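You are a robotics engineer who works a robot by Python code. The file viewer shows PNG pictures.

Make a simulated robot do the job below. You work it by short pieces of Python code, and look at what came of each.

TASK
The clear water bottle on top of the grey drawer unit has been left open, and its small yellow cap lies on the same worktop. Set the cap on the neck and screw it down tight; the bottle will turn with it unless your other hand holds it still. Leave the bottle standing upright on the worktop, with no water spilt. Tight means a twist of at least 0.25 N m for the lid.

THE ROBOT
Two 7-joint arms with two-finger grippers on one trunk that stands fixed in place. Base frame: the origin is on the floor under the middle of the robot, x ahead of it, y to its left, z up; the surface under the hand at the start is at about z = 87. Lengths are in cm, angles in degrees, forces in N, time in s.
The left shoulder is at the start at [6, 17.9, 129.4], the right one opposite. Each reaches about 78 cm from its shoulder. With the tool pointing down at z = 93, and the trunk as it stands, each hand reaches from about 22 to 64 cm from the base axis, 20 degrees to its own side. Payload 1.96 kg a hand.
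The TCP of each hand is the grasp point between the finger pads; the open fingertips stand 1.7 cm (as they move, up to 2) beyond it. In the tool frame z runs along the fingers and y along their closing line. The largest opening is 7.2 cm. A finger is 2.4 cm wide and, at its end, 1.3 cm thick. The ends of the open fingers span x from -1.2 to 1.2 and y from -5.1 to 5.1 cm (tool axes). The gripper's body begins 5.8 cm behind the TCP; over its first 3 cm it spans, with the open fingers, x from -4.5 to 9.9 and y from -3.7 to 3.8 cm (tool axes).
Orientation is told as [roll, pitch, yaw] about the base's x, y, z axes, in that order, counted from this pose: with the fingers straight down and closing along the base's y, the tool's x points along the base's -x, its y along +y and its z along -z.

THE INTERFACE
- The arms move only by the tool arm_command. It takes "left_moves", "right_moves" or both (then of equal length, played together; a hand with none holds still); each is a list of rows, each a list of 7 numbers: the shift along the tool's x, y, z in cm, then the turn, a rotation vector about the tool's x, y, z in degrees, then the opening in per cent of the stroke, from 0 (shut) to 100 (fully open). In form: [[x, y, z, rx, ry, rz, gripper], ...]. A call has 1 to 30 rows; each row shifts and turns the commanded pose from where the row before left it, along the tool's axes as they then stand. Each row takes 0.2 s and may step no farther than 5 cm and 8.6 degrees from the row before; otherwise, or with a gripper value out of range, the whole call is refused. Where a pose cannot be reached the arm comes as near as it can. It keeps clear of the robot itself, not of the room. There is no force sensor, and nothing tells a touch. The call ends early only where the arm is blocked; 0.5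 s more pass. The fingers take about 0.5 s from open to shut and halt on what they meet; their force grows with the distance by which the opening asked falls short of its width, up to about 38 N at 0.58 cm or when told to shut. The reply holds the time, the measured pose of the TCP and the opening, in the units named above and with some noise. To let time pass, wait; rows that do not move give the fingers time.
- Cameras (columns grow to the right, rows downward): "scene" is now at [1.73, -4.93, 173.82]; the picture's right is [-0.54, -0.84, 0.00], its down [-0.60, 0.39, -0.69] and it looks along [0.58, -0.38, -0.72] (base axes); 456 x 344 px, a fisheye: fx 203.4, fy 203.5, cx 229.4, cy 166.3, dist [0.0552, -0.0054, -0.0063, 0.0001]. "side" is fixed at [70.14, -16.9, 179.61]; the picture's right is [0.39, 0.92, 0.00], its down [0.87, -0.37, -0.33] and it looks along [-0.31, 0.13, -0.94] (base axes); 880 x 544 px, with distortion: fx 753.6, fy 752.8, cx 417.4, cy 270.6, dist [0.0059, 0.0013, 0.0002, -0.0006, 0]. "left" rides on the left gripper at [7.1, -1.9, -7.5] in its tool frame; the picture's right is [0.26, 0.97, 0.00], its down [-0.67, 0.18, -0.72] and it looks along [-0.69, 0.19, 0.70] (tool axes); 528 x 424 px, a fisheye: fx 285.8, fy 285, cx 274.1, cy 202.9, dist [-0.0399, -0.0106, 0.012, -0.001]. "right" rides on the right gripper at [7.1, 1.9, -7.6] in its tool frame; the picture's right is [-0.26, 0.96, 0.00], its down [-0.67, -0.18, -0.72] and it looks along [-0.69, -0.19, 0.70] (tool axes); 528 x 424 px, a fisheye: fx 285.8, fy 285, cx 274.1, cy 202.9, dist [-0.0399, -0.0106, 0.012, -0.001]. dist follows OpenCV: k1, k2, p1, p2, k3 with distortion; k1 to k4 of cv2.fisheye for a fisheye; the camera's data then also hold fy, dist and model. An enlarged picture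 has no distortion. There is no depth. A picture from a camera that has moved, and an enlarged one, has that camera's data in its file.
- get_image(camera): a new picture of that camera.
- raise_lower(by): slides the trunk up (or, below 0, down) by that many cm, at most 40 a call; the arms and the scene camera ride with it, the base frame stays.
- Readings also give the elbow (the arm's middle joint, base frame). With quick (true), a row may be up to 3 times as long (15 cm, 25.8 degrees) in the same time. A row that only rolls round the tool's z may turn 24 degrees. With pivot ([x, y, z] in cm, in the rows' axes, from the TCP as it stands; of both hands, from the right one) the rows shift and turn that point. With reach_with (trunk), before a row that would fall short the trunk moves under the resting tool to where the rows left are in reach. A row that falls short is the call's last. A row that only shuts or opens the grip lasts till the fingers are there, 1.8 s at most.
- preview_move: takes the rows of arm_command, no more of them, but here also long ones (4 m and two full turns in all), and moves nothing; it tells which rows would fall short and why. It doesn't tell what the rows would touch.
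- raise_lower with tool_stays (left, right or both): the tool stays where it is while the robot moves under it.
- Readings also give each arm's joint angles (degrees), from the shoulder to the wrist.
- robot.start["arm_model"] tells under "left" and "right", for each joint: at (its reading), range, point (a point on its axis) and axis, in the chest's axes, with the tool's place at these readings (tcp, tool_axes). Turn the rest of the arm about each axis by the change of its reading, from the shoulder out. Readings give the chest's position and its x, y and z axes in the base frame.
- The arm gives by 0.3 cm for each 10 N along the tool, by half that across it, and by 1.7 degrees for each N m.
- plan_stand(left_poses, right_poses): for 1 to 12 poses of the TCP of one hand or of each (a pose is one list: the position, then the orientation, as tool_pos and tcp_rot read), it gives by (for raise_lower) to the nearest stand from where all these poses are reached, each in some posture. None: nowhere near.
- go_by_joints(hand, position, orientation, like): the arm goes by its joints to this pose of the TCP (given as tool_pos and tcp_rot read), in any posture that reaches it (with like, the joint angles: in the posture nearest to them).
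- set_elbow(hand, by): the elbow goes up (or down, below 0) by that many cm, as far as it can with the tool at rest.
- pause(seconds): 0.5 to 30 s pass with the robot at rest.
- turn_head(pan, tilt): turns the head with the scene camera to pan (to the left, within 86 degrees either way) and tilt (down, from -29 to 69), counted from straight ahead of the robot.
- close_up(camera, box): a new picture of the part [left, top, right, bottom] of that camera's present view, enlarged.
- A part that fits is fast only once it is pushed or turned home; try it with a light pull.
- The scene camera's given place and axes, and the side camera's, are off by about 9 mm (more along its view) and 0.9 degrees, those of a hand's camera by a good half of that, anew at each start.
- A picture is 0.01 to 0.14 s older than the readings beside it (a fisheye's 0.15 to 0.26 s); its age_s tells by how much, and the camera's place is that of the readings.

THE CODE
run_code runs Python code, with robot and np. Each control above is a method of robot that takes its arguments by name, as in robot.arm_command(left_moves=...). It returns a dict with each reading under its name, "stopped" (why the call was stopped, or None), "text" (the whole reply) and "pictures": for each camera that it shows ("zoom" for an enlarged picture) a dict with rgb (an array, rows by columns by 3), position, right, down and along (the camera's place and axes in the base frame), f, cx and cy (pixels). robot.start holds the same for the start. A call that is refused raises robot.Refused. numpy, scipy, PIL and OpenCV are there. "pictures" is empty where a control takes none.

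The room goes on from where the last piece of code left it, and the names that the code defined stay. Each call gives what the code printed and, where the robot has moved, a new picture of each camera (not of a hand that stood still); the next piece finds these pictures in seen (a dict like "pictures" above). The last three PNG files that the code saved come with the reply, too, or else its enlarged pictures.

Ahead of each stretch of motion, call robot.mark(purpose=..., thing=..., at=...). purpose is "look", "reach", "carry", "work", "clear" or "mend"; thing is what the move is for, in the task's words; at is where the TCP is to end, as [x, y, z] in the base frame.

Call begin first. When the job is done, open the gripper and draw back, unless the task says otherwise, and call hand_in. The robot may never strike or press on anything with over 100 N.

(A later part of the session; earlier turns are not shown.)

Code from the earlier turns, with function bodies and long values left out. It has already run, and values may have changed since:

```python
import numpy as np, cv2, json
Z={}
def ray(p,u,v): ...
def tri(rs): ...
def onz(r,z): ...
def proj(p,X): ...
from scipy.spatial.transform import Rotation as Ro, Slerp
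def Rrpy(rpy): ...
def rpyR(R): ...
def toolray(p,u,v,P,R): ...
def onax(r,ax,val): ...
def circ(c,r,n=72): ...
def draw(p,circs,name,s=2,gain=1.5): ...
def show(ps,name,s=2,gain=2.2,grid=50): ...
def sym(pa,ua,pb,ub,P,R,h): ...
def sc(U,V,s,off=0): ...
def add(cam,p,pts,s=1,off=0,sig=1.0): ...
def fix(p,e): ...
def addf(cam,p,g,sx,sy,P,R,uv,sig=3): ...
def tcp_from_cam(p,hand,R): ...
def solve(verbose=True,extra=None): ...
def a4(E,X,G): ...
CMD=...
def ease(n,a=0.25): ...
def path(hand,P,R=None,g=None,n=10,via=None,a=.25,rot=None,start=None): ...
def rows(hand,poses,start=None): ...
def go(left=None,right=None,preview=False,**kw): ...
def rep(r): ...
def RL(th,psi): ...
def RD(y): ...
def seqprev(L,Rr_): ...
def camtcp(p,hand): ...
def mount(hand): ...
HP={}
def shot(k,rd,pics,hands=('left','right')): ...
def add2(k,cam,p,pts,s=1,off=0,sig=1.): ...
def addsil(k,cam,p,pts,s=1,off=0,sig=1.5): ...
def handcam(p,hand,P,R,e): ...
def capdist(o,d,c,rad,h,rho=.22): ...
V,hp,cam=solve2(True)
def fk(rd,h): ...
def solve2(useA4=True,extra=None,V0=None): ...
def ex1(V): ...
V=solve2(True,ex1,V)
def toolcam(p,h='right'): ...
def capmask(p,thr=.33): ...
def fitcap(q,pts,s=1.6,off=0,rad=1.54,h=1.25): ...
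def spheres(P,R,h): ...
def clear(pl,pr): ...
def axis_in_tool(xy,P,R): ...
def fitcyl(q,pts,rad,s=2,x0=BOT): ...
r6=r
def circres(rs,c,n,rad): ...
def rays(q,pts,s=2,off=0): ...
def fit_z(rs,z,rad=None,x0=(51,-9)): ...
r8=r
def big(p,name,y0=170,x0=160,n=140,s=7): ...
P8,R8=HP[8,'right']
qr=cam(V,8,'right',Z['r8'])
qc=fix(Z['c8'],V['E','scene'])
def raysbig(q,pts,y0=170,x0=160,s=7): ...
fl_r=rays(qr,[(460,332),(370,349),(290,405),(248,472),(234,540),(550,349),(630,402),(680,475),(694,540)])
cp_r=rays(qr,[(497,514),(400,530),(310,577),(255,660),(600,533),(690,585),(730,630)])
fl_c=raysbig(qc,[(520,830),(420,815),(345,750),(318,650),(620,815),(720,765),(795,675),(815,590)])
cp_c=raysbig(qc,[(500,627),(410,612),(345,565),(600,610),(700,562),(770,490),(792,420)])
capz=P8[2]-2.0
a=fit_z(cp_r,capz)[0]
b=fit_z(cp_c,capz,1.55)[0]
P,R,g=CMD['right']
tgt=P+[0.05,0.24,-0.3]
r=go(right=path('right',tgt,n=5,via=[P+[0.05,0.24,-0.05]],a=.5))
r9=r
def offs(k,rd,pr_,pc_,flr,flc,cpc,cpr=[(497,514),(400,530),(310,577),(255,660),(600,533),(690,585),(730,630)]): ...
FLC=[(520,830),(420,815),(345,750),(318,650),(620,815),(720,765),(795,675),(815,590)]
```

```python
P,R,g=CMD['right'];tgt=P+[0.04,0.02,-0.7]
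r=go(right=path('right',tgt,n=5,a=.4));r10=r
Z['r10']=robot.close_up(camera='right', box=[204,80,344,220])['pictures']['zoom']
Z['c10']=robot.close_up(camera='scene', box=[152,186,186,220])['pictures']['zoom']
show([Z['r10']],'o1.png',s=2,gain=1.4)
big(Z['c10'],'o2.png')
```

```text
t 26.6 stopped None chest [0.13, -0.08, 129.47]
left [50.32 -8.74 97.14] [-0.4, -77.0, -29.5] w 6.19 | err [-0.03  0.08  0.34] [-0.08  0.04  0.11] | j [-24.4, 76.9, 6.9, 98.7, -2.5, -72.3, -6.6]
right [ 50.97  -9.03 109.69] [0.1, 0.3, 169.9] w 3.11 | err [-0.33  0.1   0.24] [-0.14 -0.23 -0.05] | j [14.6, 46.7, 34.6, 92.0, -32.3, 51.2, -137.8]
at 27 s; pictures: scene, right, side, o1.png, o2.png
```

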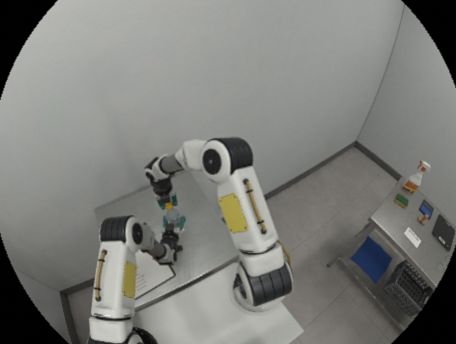

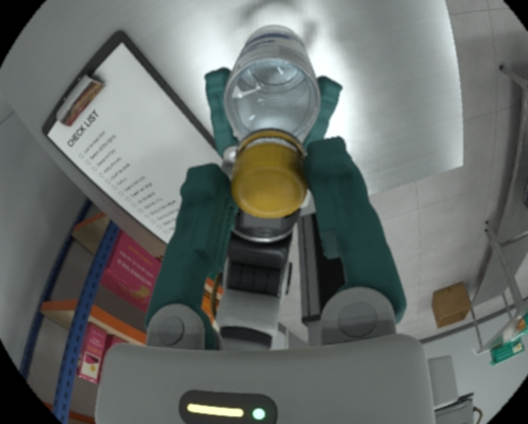

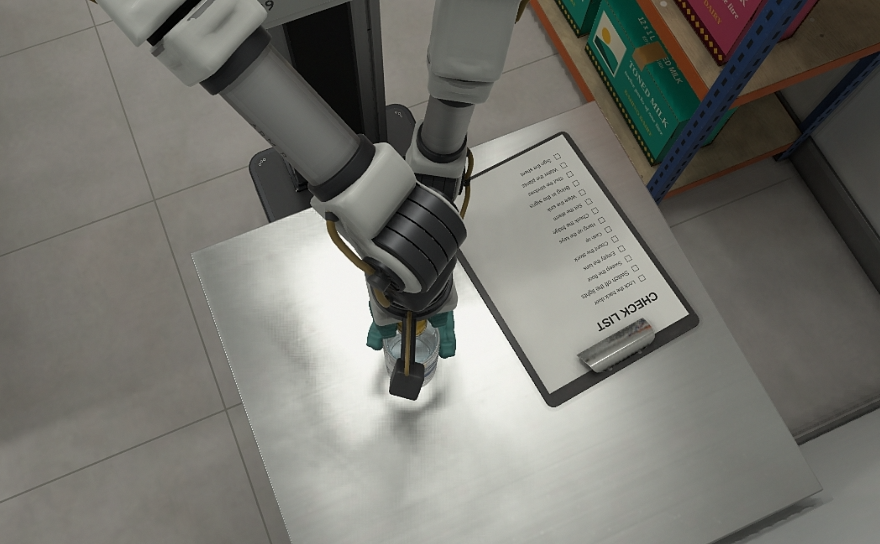

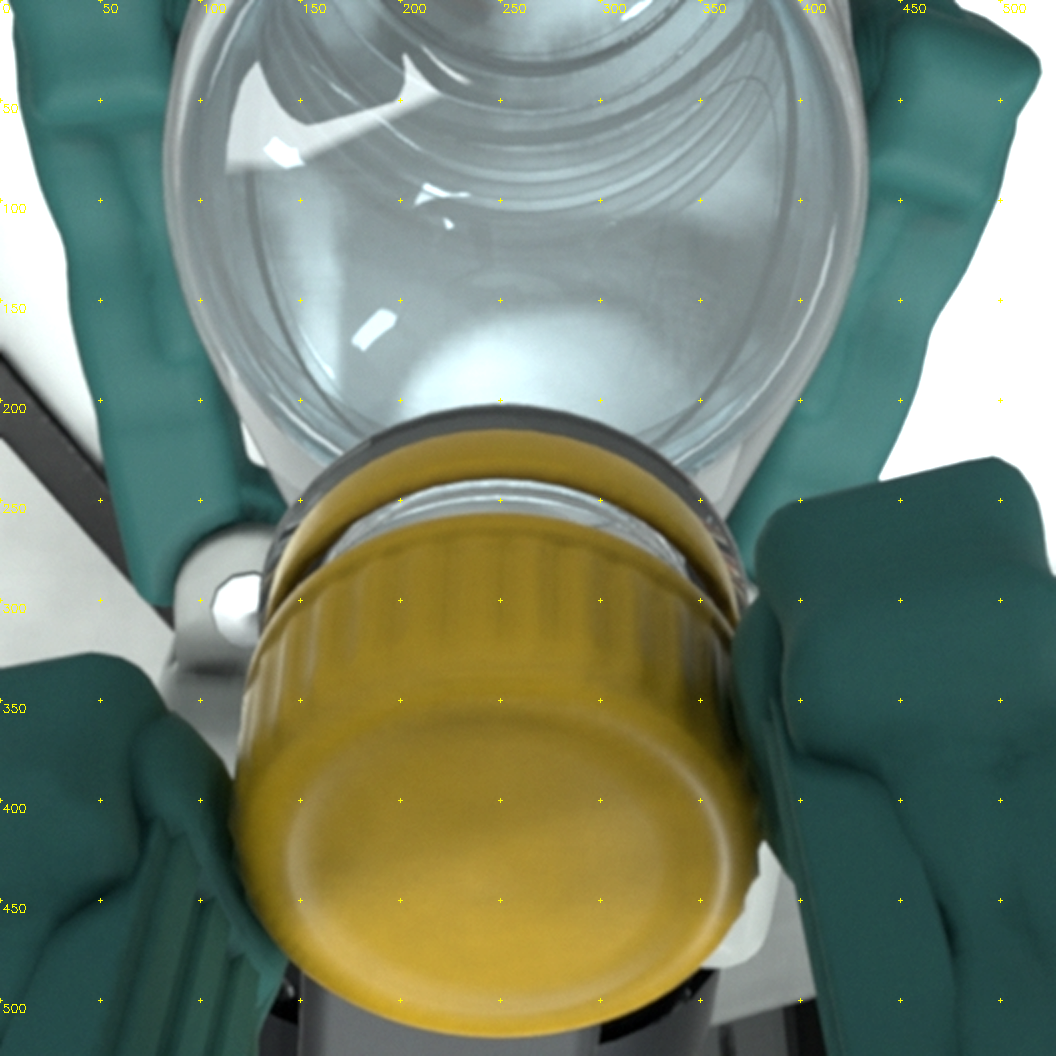

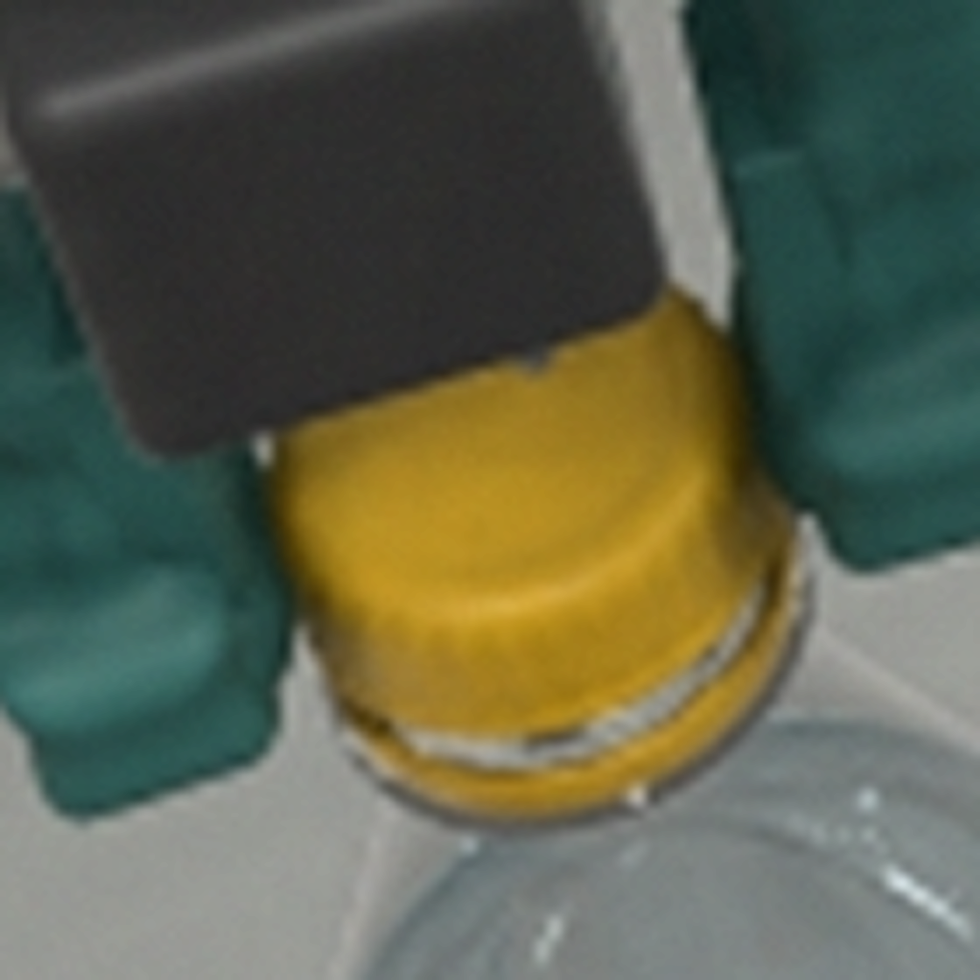

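```python
FLC10=[(u+2,v+2) for u,v in FLC]
offs(10,r10,Z['r10'],Z['c10'],[(503,403),(400,423),(320,477),(275,545),(260,600),(600,420),(680,470),(735,545),(750,595)],FLC10,[(485,742),(398,726),(331,678),(585,725),(685,677),(755,605),(778,535)])
P,R,g=CMD['right'];tgt=P+[0,0,-0.25]
r=go(right=path('right',tgt,n=3,a=.4));r11=r
Z['r11']=robot.close_up(camera='right', box=[204,80,344,220])['pictures']['zoom']
Z['c11']=robot.close_up(camera='scene', box=[152,186,186,220])['pictures']['zoom']
show([Z['r11']],'o1.png',s=2,gain=1.4)
big(Z['c11'],'o2.png')
```

```text
[ 51.07252563  -9.01416502 109.72625698] [51.065 -9.019  1.564] [50.849 -9.026]
1.3 offset right cam [-0.12  0.04] 1.623 scene [ 0.23 -0.02]
1.5 offset right cam [-0.25  0.1 ] 1.654 scene [ 0.38 -0.03]
1.7 offset right cam [-0.38  0.17] 1.684 scene [ 0.53 -0.04]
1.9 offset right cam [-0.51  0.23] 1.714 scene [ 0.67 -0.05]
t 27.3 stopped None chest [0.23, -0.12, 129.32]
left [50.32 -8.74 97.14] [-0.5, -77.0, -29.5] w 6.19 | err [-0.03  0.08  0.34] [-0.1   0.06  0.01] | j [-24.4, 76.9, 6.9, 98.6, -2.5, -72.2, -6.6]
right [ 50.97  -9.03 109.69] [0.1, 0.3, 169.9] w 3.11 | err [-0.33  0.1   0.49] [-0.14 -0.23 -0.05] | j [14.6, 46.8, 34.6, 91.9, -32.3, 51.2, -137.8]
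at 27 s; pictures: scene, side, o1.png, o2.png
```

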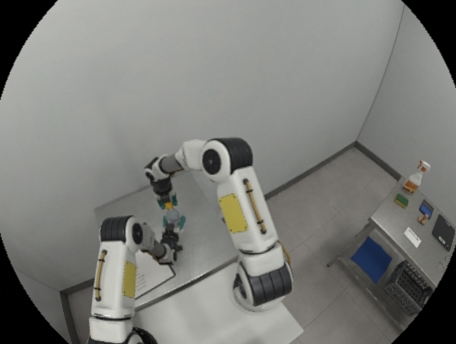

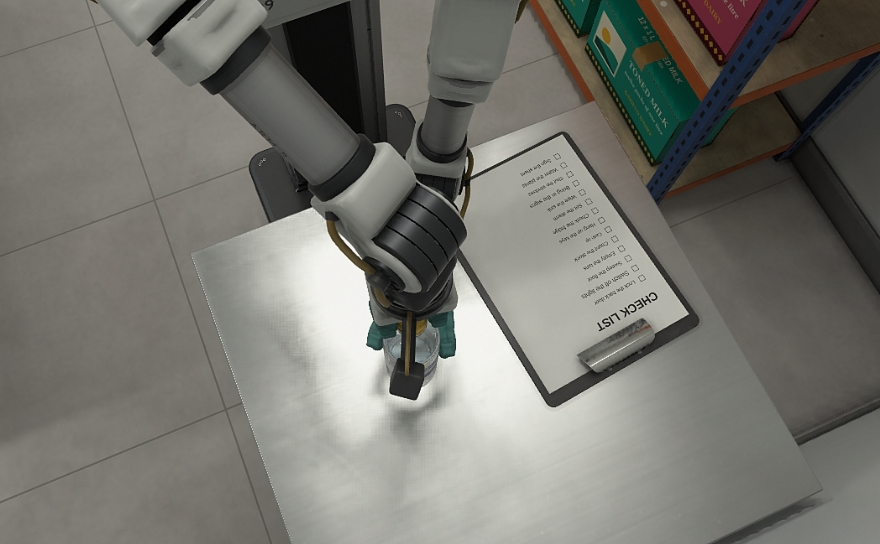

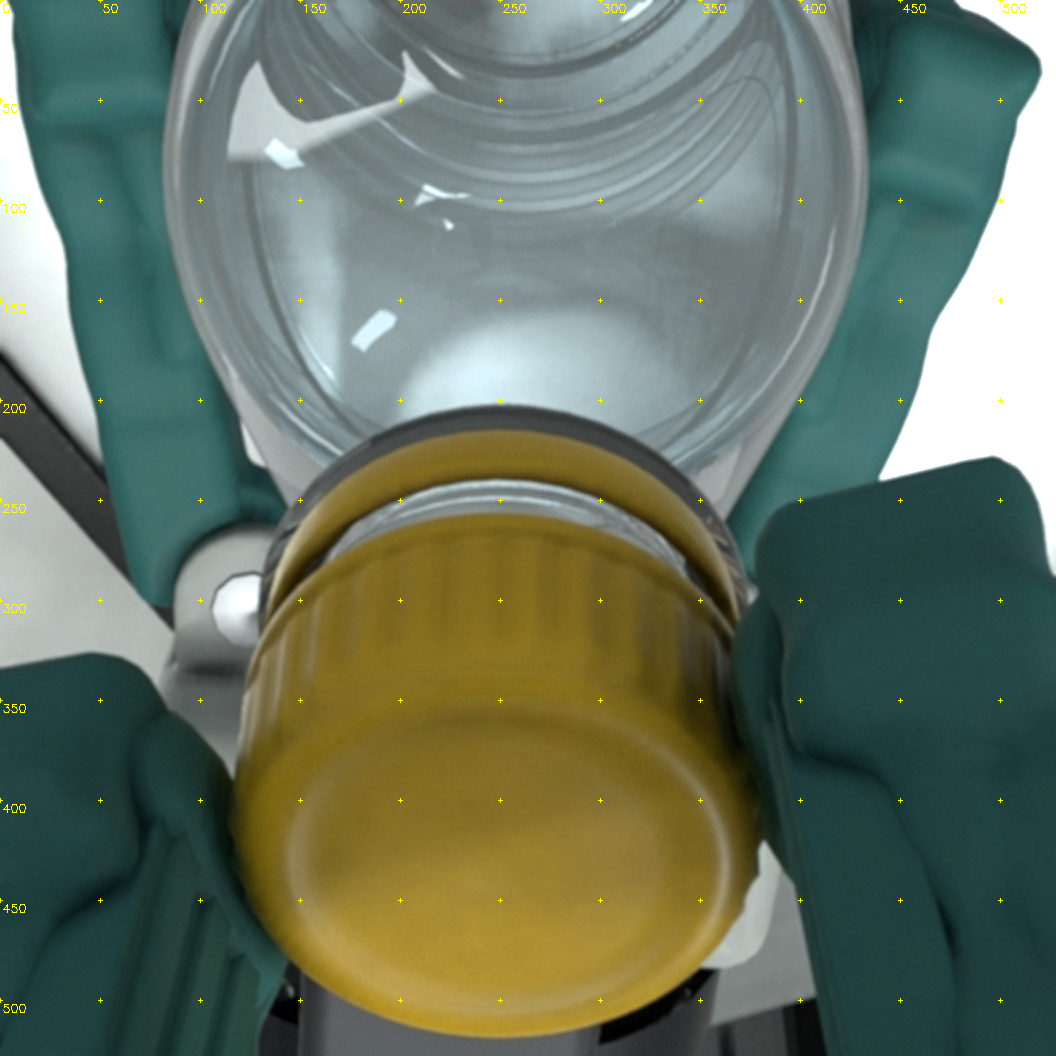

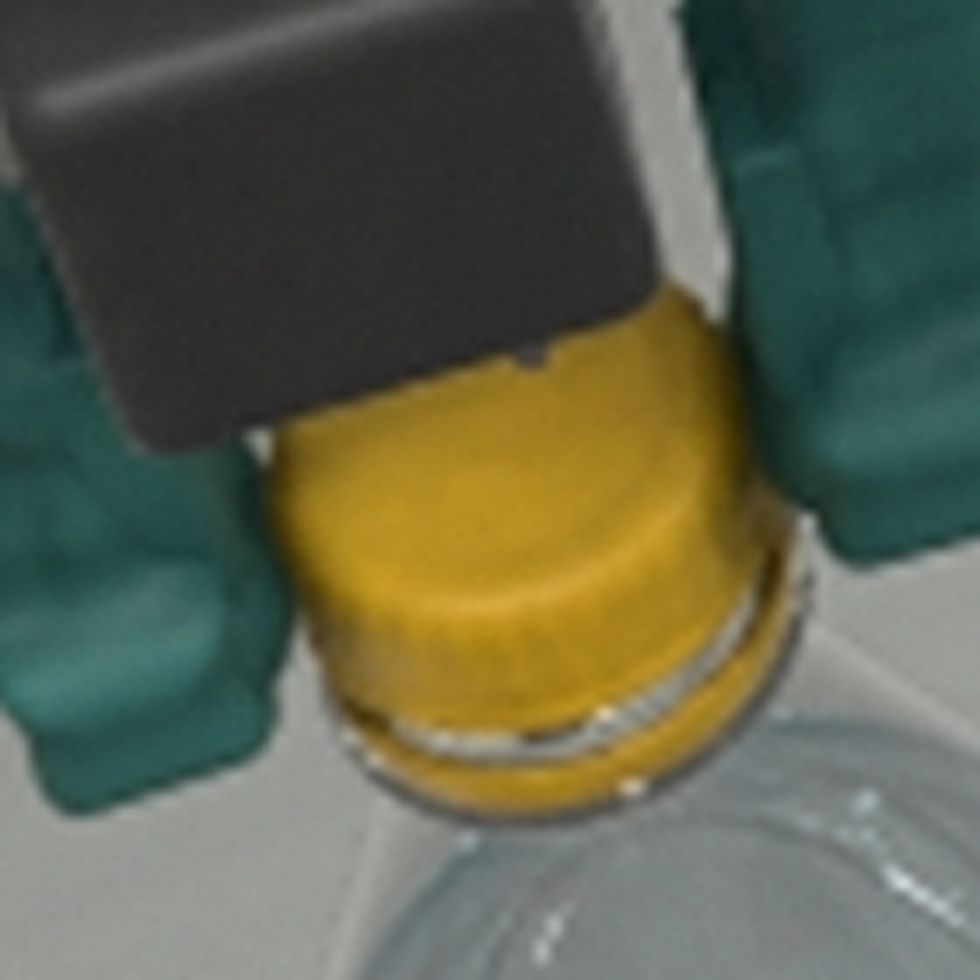

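```python
def roll(deg,n,a=.25,g=None):
    P,R,g0=CMD['right'];return [[P,R@Ro.from_euler('z',deg*s,degrees=True).as_matrix(),g0 if g is None else g] for s in ease(n,a)]
def peek(tag):
    Z['r'+tag]=robot.close_up(camera='right', box=[204,80,344,220])['pictures']['zoom']
    Z['c'+tag]=robot.close_up(camera='scene', box=[152,186,186,220])['pictures']['zoom']
    Z['l'+tag]=robot.close_up(camera='left', box=[140,0,450,330])['pictures']['zoom']
    show([Z['r'+tag]],'o1.png',s=2,gain=1.4);big(Z['c'+tag],'o2.png');show([Z['l6'],Z['l'+tag]],'o3.png',s=1.3,gain=1.5)
ps=roll(180,14)
pv=go(right=ps,preview=True)
robot.mark(purpose='work',thing='yellow cap',at=[51.0,-9.0,109.3])
if 'every row' in pv['text']:
    r=go(right=ps);r12=r;peek('12')
```

```text
right_moves 14 max step 0.0 17.03
every row is in reach
t 30.4 stopped None chest [0.24, -0.1, 129.31]
left [50.32 -8.73 97.14] [-0.5, -77.0, -29.5] w 6.19 | err [-0.03  0.09  0.34] [-0.1   0.06  0.01] | j [-24.4, 76.9, 6.9, 98.6, -2.6, -72.2, -6.6]
right [ 51.    -9.05 109.56] [-0.1, 0.2, -9.7] w 3.11 | err [-0.3   0.08  0.36] [-0.06  0.26  0.35] | j [-13.9, 41.7, -3.7, 91.4, 3.3, 47.1, 18.6]
at 30 s; pictures: scene, right, side, o1.png, o2.png, o3.png
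```

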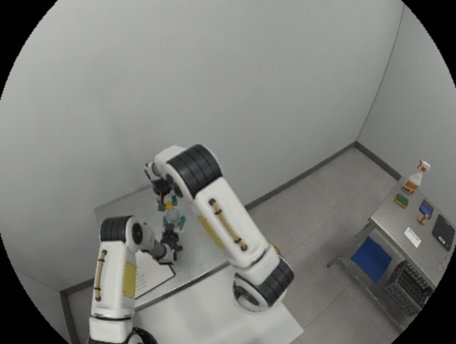

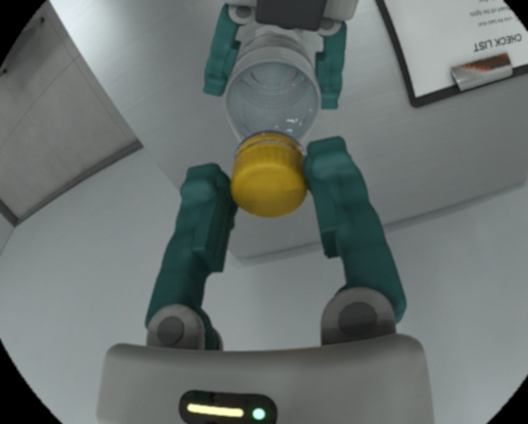

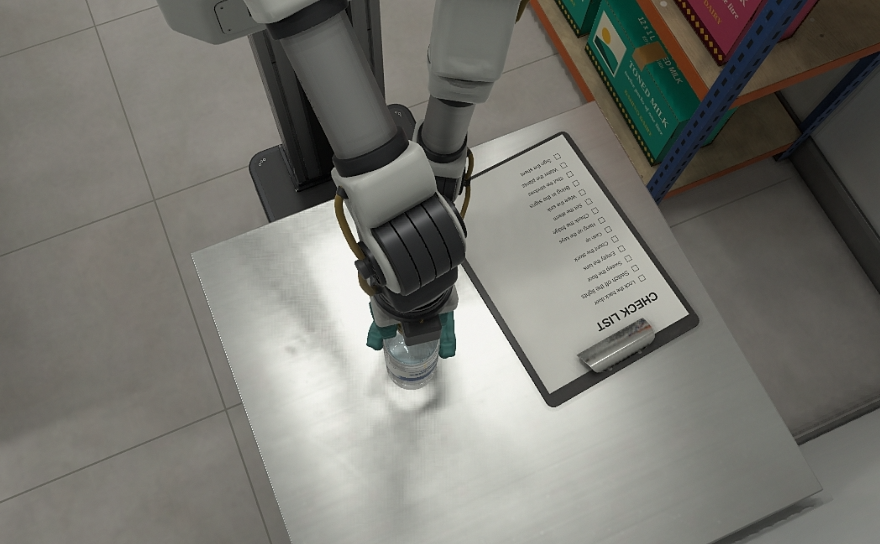

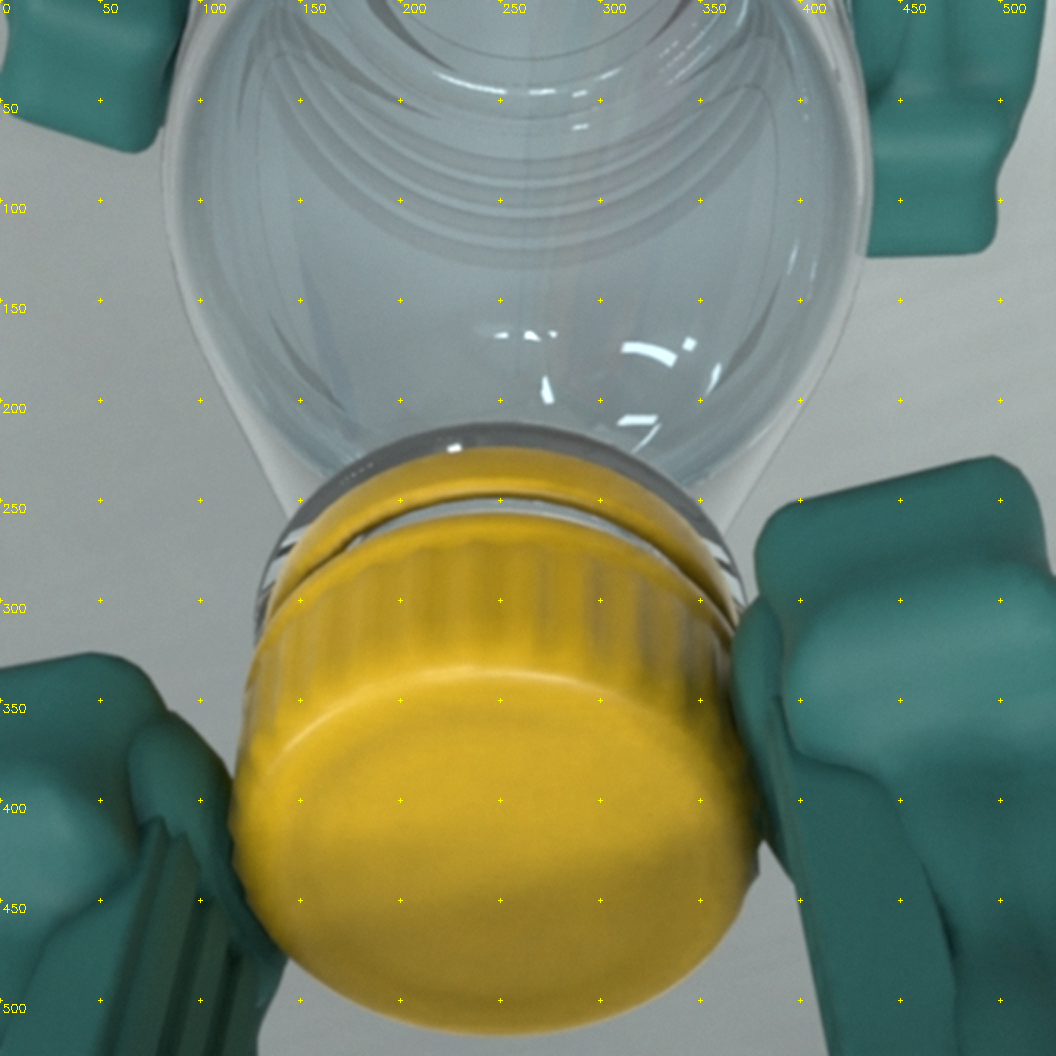

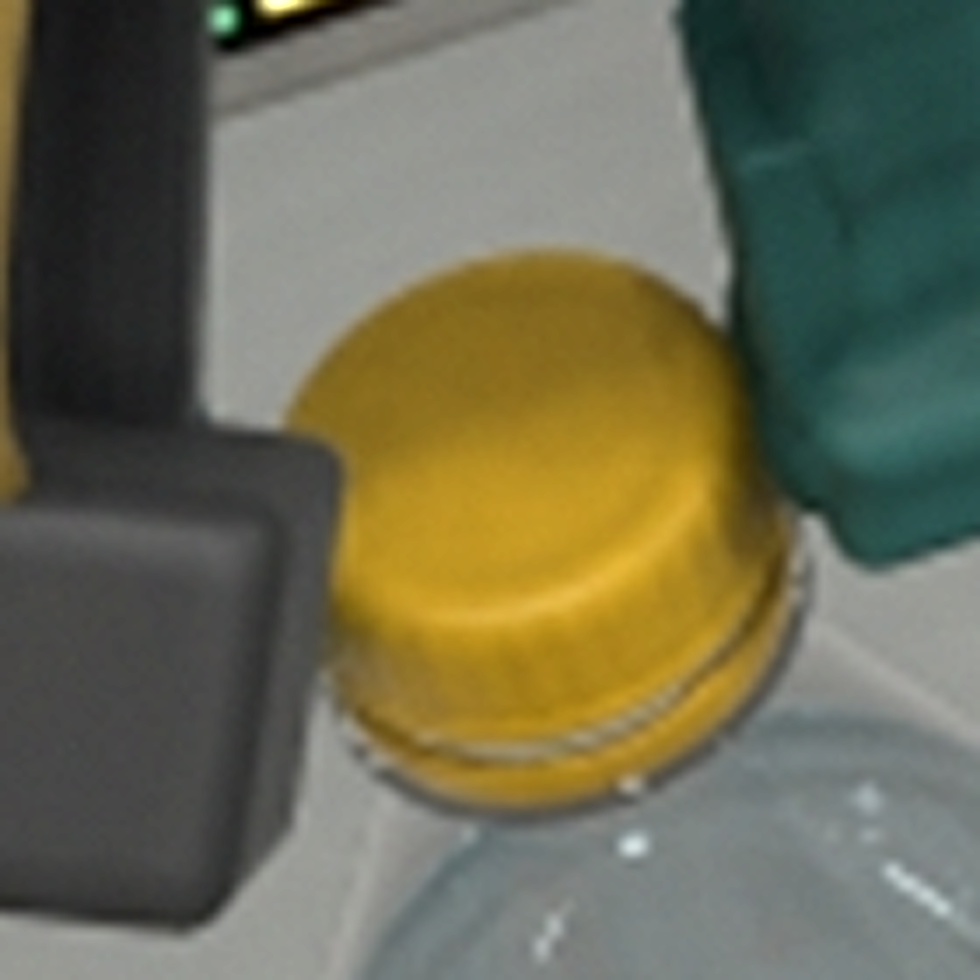

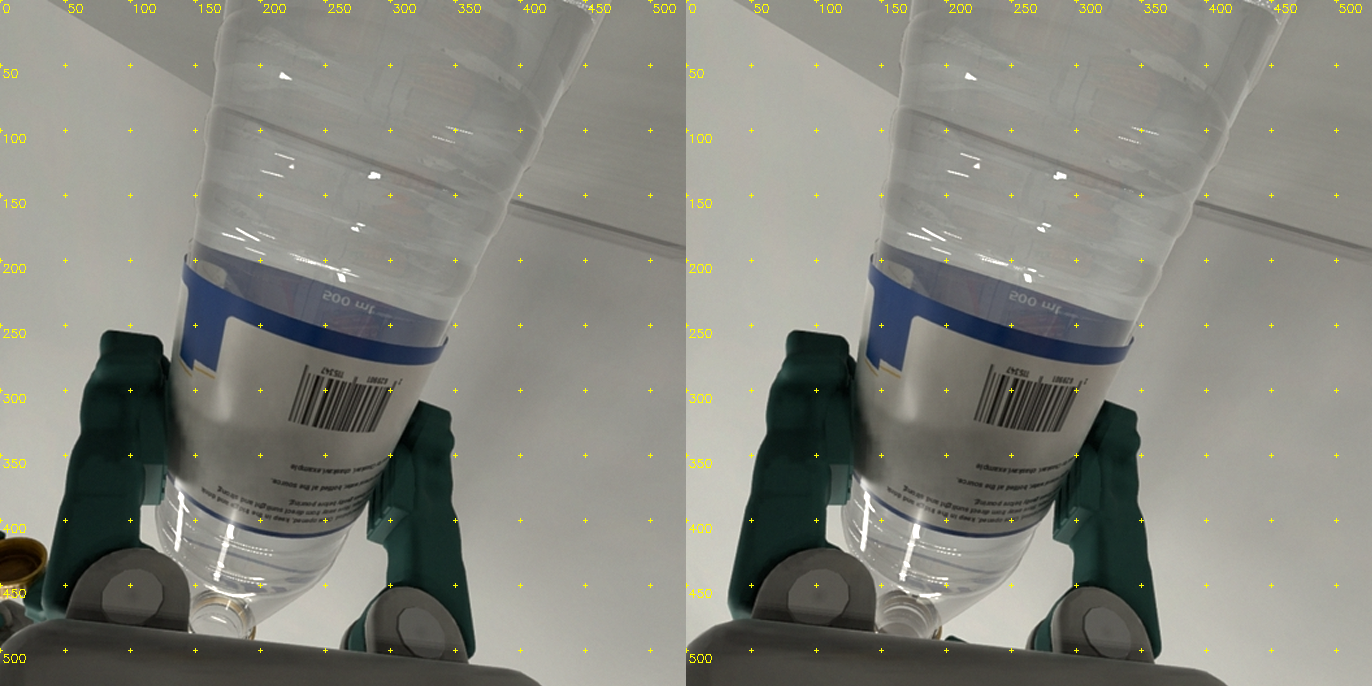

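```python
def helix(deg,dz,n,a=.15):
    P,R,g0=CMD['right'];return [[P+[0,0,dz*s],R@Ro.from_euler('z',deg*s,degrees=True).as_matrix(),g0] for s in ease(n,a)]
ps=helix(90,-0.12,13)
pv=go(right=ps,preview=True)
if 'every row' in pv['text']:
    r=go(right=ps);r13=r;peek('13');print([l for l in r['text'].split('\n') if 'allow' in l])
```

```text
right_moves 13 max step 0.01 8.14
every row is in reach
t 33.3 stopped None chest [0.19, -0.1, 129.32]
left [50.05 -8.66 97.13] [-0.6, -77.1, -29.9] w 6.12 | err [-0.3   0.16  0.33] [-0.17 -0.02 -0.48] | j [-24.3, 76.9, 6.6, 99.0, -3.5, -72.5, -6.2]
right [ 51.1   -9.27 109.42] [0.0, 0.0, -99.1] w 3.11 | err [-0.2  -0.14  0.34] [0.01 0.05 0.95] | j [-28.1, 44.2, -22.8, 91.3, 21.1, 48.8, 96.1]
["right joints allow a turn about the tool's z of: [90.0, -310.0]"]
at 33 s; pictures: scene, right, side, o1.png, o2.png, o3.png
```

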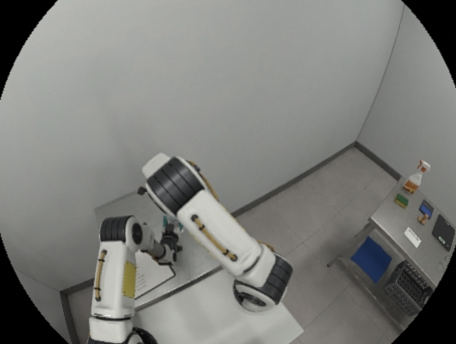

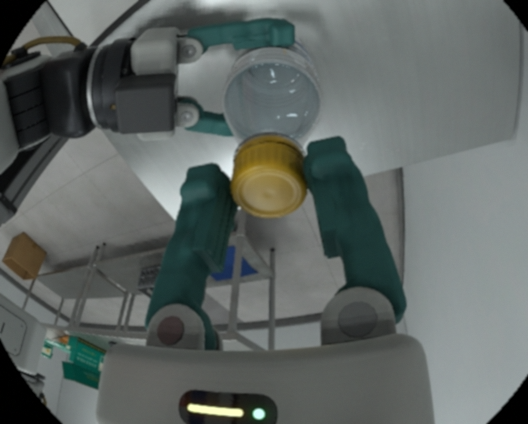

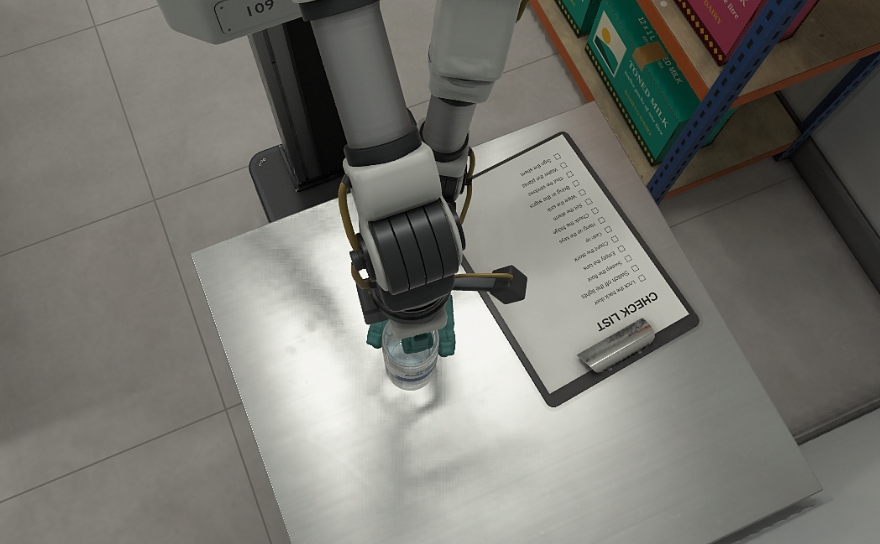

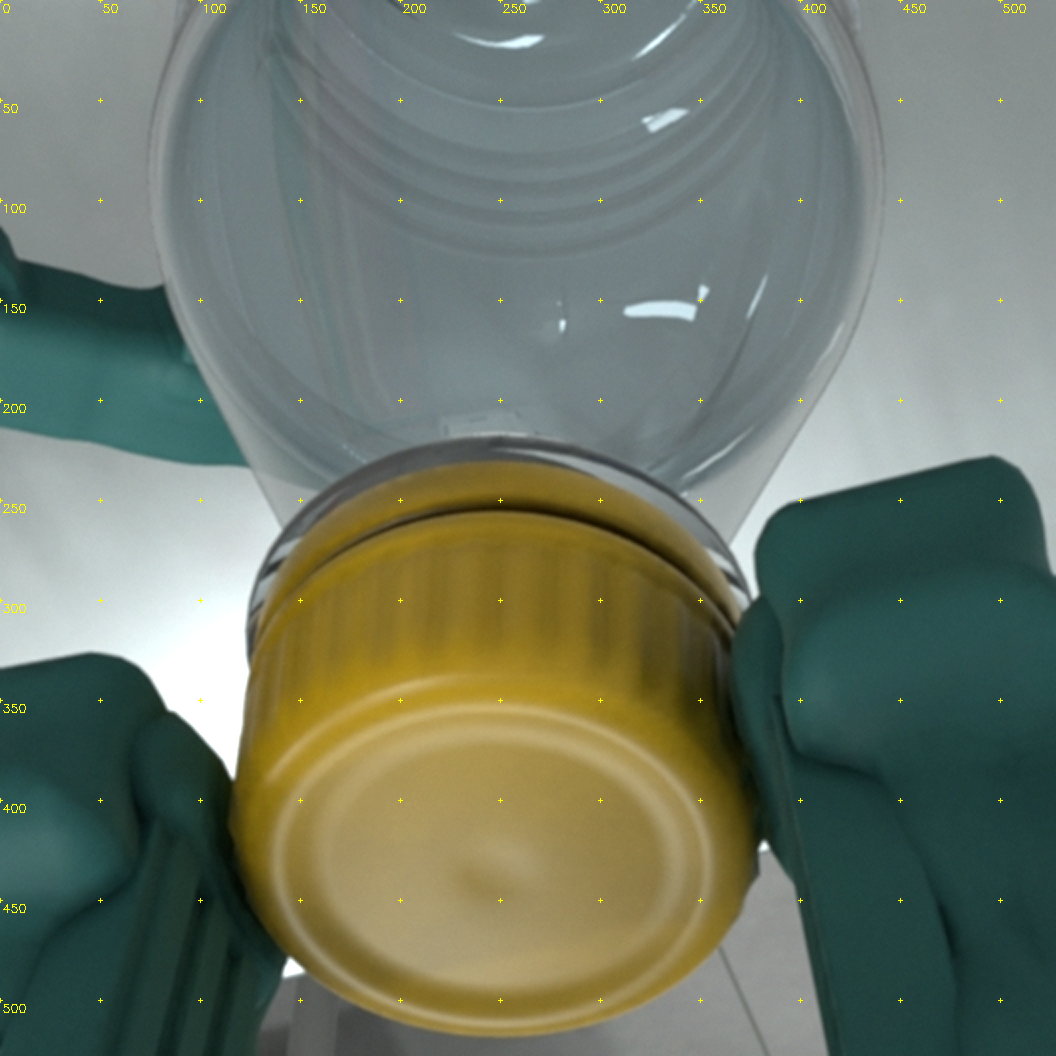

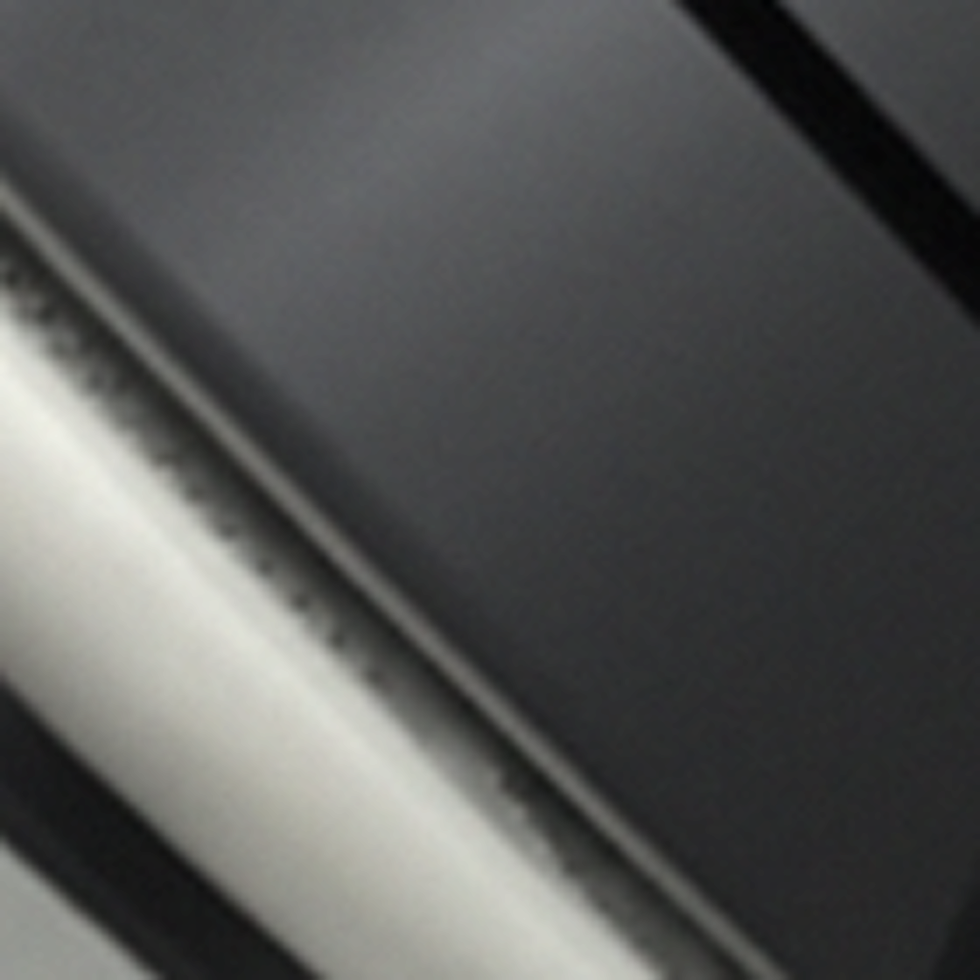

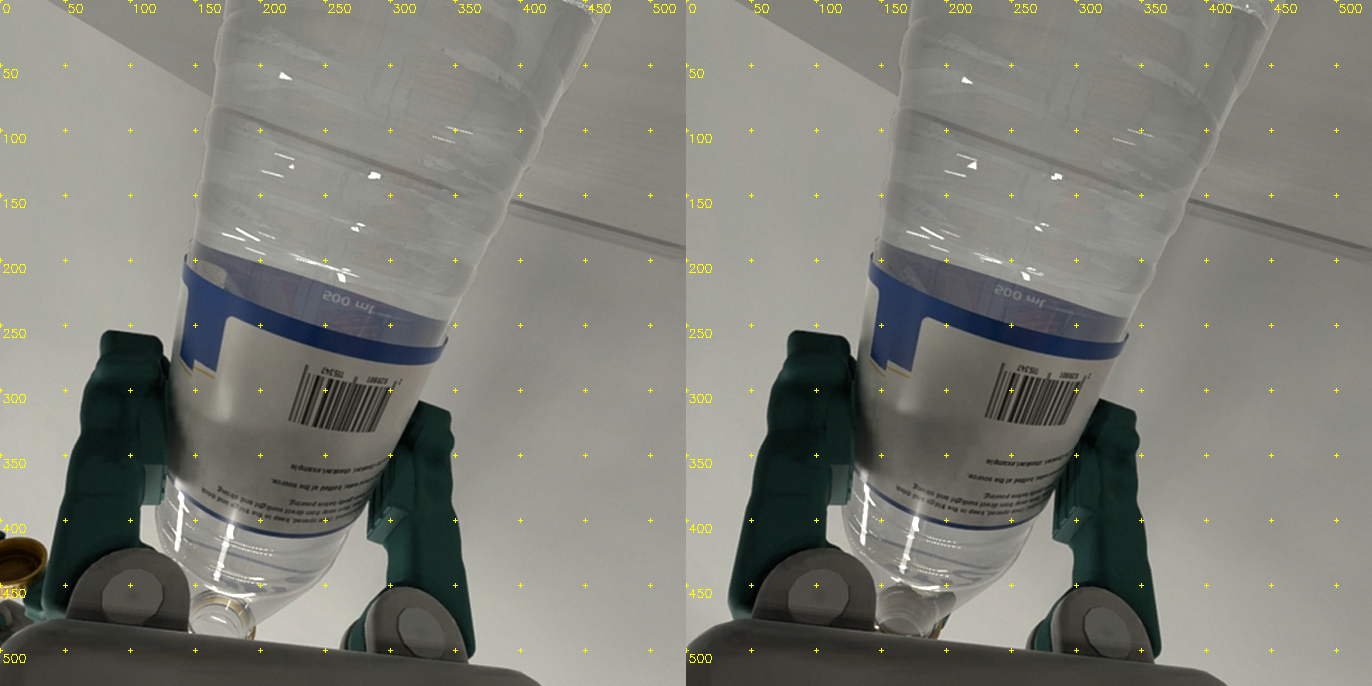

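```python
def yawdev(R,Rc): return np.degrees(Ro.from_matrix(R@Rc.T).as_rotvec()).round(2)
for tag,rd,yaw in(('11',r11,-270),('12',r12,-90),('13',r13,0)):
    Rc=CMD['right'][1]@Ro.from_euler('z',yaw,degrees=True).as_matrix()
    print(tag,'right: read',yawdev(Rrpy(rd['right_tcp_rot']),Rc),'cam',yawdev(camtcp(Z['r'+tag],'right')[1],Rc),'fk',yawdev(fk(rd,'right')[1],Rc),fk(rd,'right')[0].round(2))
for tag,rd in(('6',r6),('12',r12),('13',r13)):
    Rc=CMD['left'][1]
    print(tag,'left: read',yawdev(Rrpy(rd['left_tcp_rot']),Rc),'cam',yawdev(camtcp(Z['l'+tag],'left')[1],Rc),camtcp(Z['l'+tag],'left')[0].round(2),'fk',yawdev(fk(rd,'left')[1],Rc),fk(rd,'left')[0].round(2))
Z['s13']=robot.close_up(camera='side', box=[320,290,480,450])['pictures']['zoom']
Z['r13b']=robot.close_up(camera='right', box=[150,0,350,160])['pictures']['zoom']
show([Z['s13']],'o1.png',s=1.8,gain=1.2)
show([Z['r13b']],'o2.png',s=2,gain=1.4)
```

```text
11 right: read [-0.14 -0.23 -0.05] cam [-0.07 -0.36 -0.25] fk [-0.08 -0.34 -0.04] [ 50.95  -9.14 109.76]
12 right: read [-0.06  0.26  0.35] cam [-0.06  0.22  0.18] fk [-0.07  0.16  0.34] [ 50.96  -9.11 109.57]
13 right: read [0.01 0.05 0.95] cam [-0.06  0.14  0.85] fk [0.03 0.05 1.02] [ 50.99  -9.18 109.49]
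6 left: read [ 0.03 -0.13  0.19] cam [-0.17 -0.08  0.17] [50.07 -8.92 97.3 ] fk [ 0.02 -0.33  0.15] [50.21 -8.57 97.34]
12 left: read [-0.1   0.06  0.01] cam [-0.32  0.04  0.13] [50.3  -8.71 97.3 ] fk [-0.17 -0.09 -0.05] [50.18 -8.79 97.21]
13 left: read [-0.17 -0.02 -0.48] cam [-0.29  0.06 -0.57] [50.04 -8.59 97.28] fk [-0.19 -0.06 -0.69] [49.95 -8.66 97.17]
at 33 s; pictures: o1.png, o2.png
```

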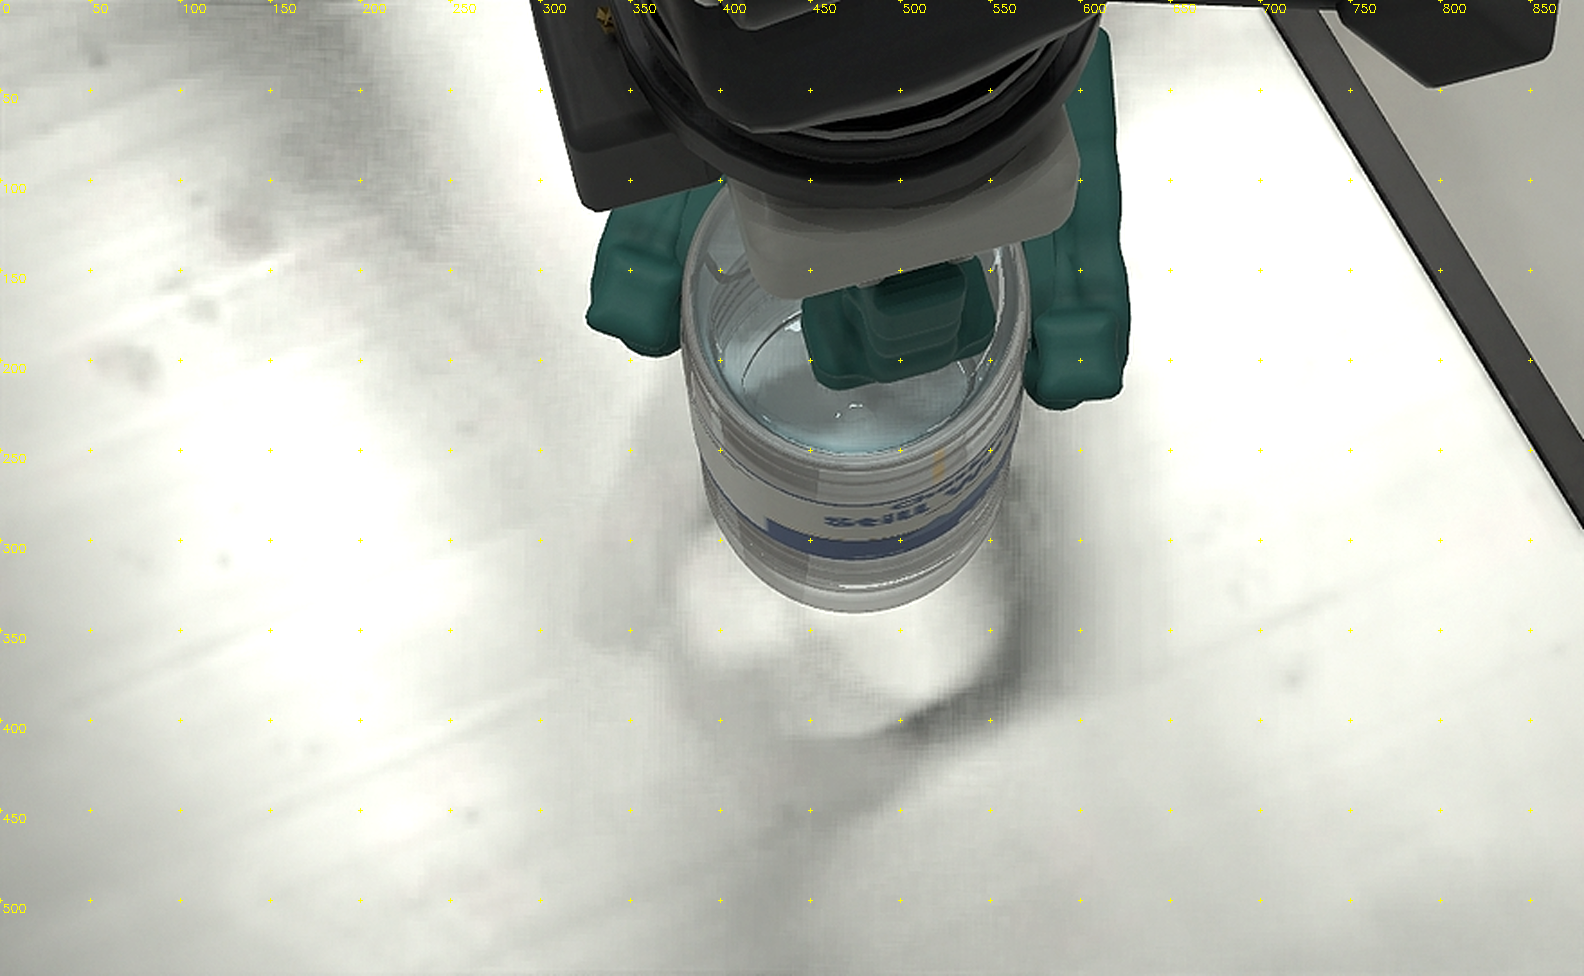

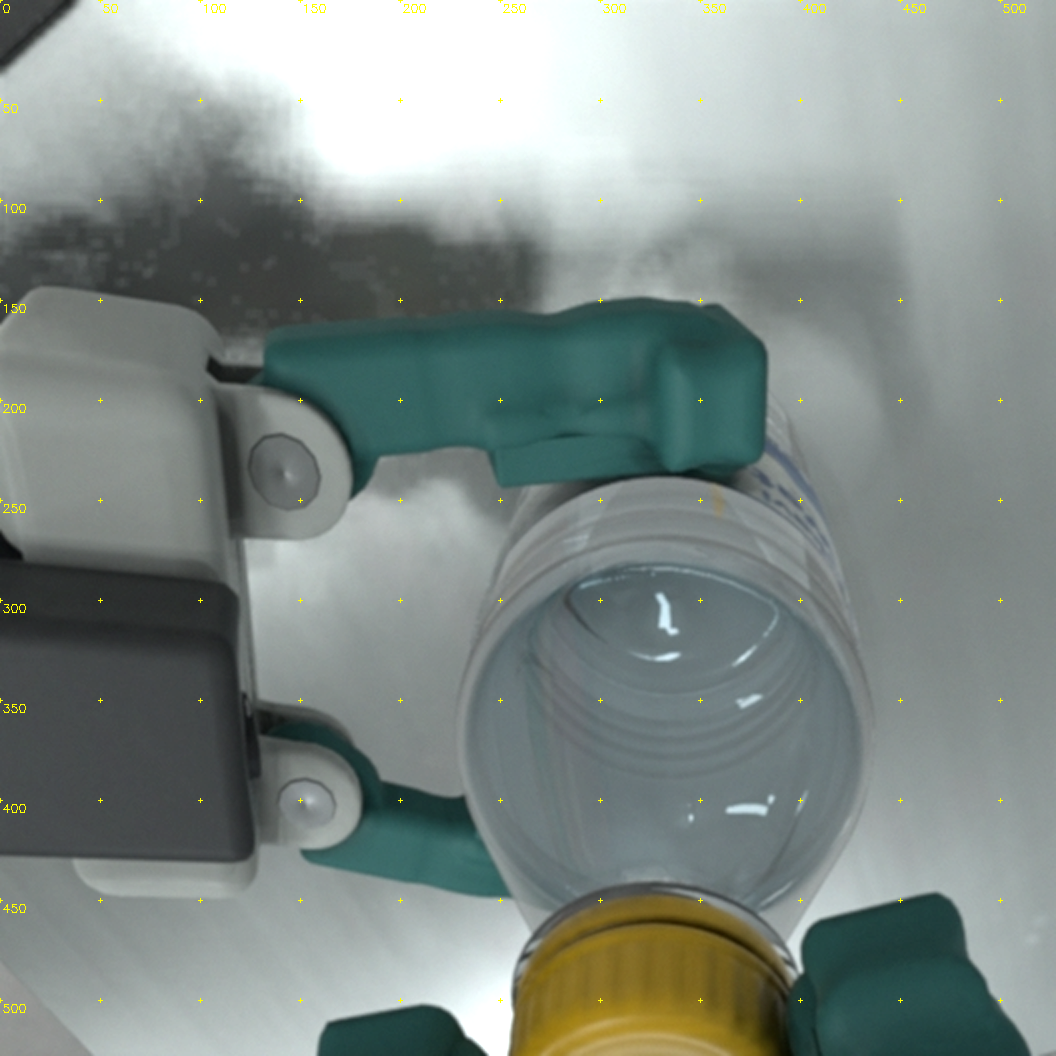

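```python
P,R,g=CMD['left'];PR,RR,gR=CMD['right']
pl=[[P,R,77]]*3
pr=[[PR,RR,gR]]*3+roll(6,4,a=.3)
r=go(left=pl,right=pr);r14=r
Z['r14']=robot.close_up(camera='right', box=[204,80,344,220])['pictures']['zoom']
Z['l14']=robot.close_up(camera='left', box=[140,0,450,330])['pictures']['zoom']
for h in('right','left'): print(h,'cam',yawdev(camtcp(Z[h[0]+'14'],h)[1],CMD[h][1]),'fk',yawdev(fk(r,h)[1],CMD[h][1]))
show([Z['r13'],Z['r14']],'o1.png',s=1.6,gain=1.4);show([Z['l13'],Z['l14']],'o2.png',s=1.6,gain=1.5)
```

```text
t 35.5 stopped None chest [0.18, -0.09, 129.32]
left [50.03 -8.66 97.13] [-0.8, -77.1, -30.3] w 5.97 | err [-0.32  0.16  0.33] [-0.21  0.   -1.08] | j [-24.2, 76.9, 6.5, 99.0, -3.9, -72.5, -6.0]
right [ 51.08  -9.28 109.42] [-0.2, 0.0, -105.3] w 3.11 | err [-0.22 -0.15  0.34] [0.06 0.24 0.75] | j [-28.9, 44.5, -24.0, 91.3, 22.3, 49.0, 101.4]
right cam [0.11 0.13 0.79] fk [0.06 0.06 0.87]
left cam [-0.47  0.03 -0.89] fk [-0.27 -0.06 -0.92]
at 36 s; pictures: scene, right, side, o1.png, o2.png
```

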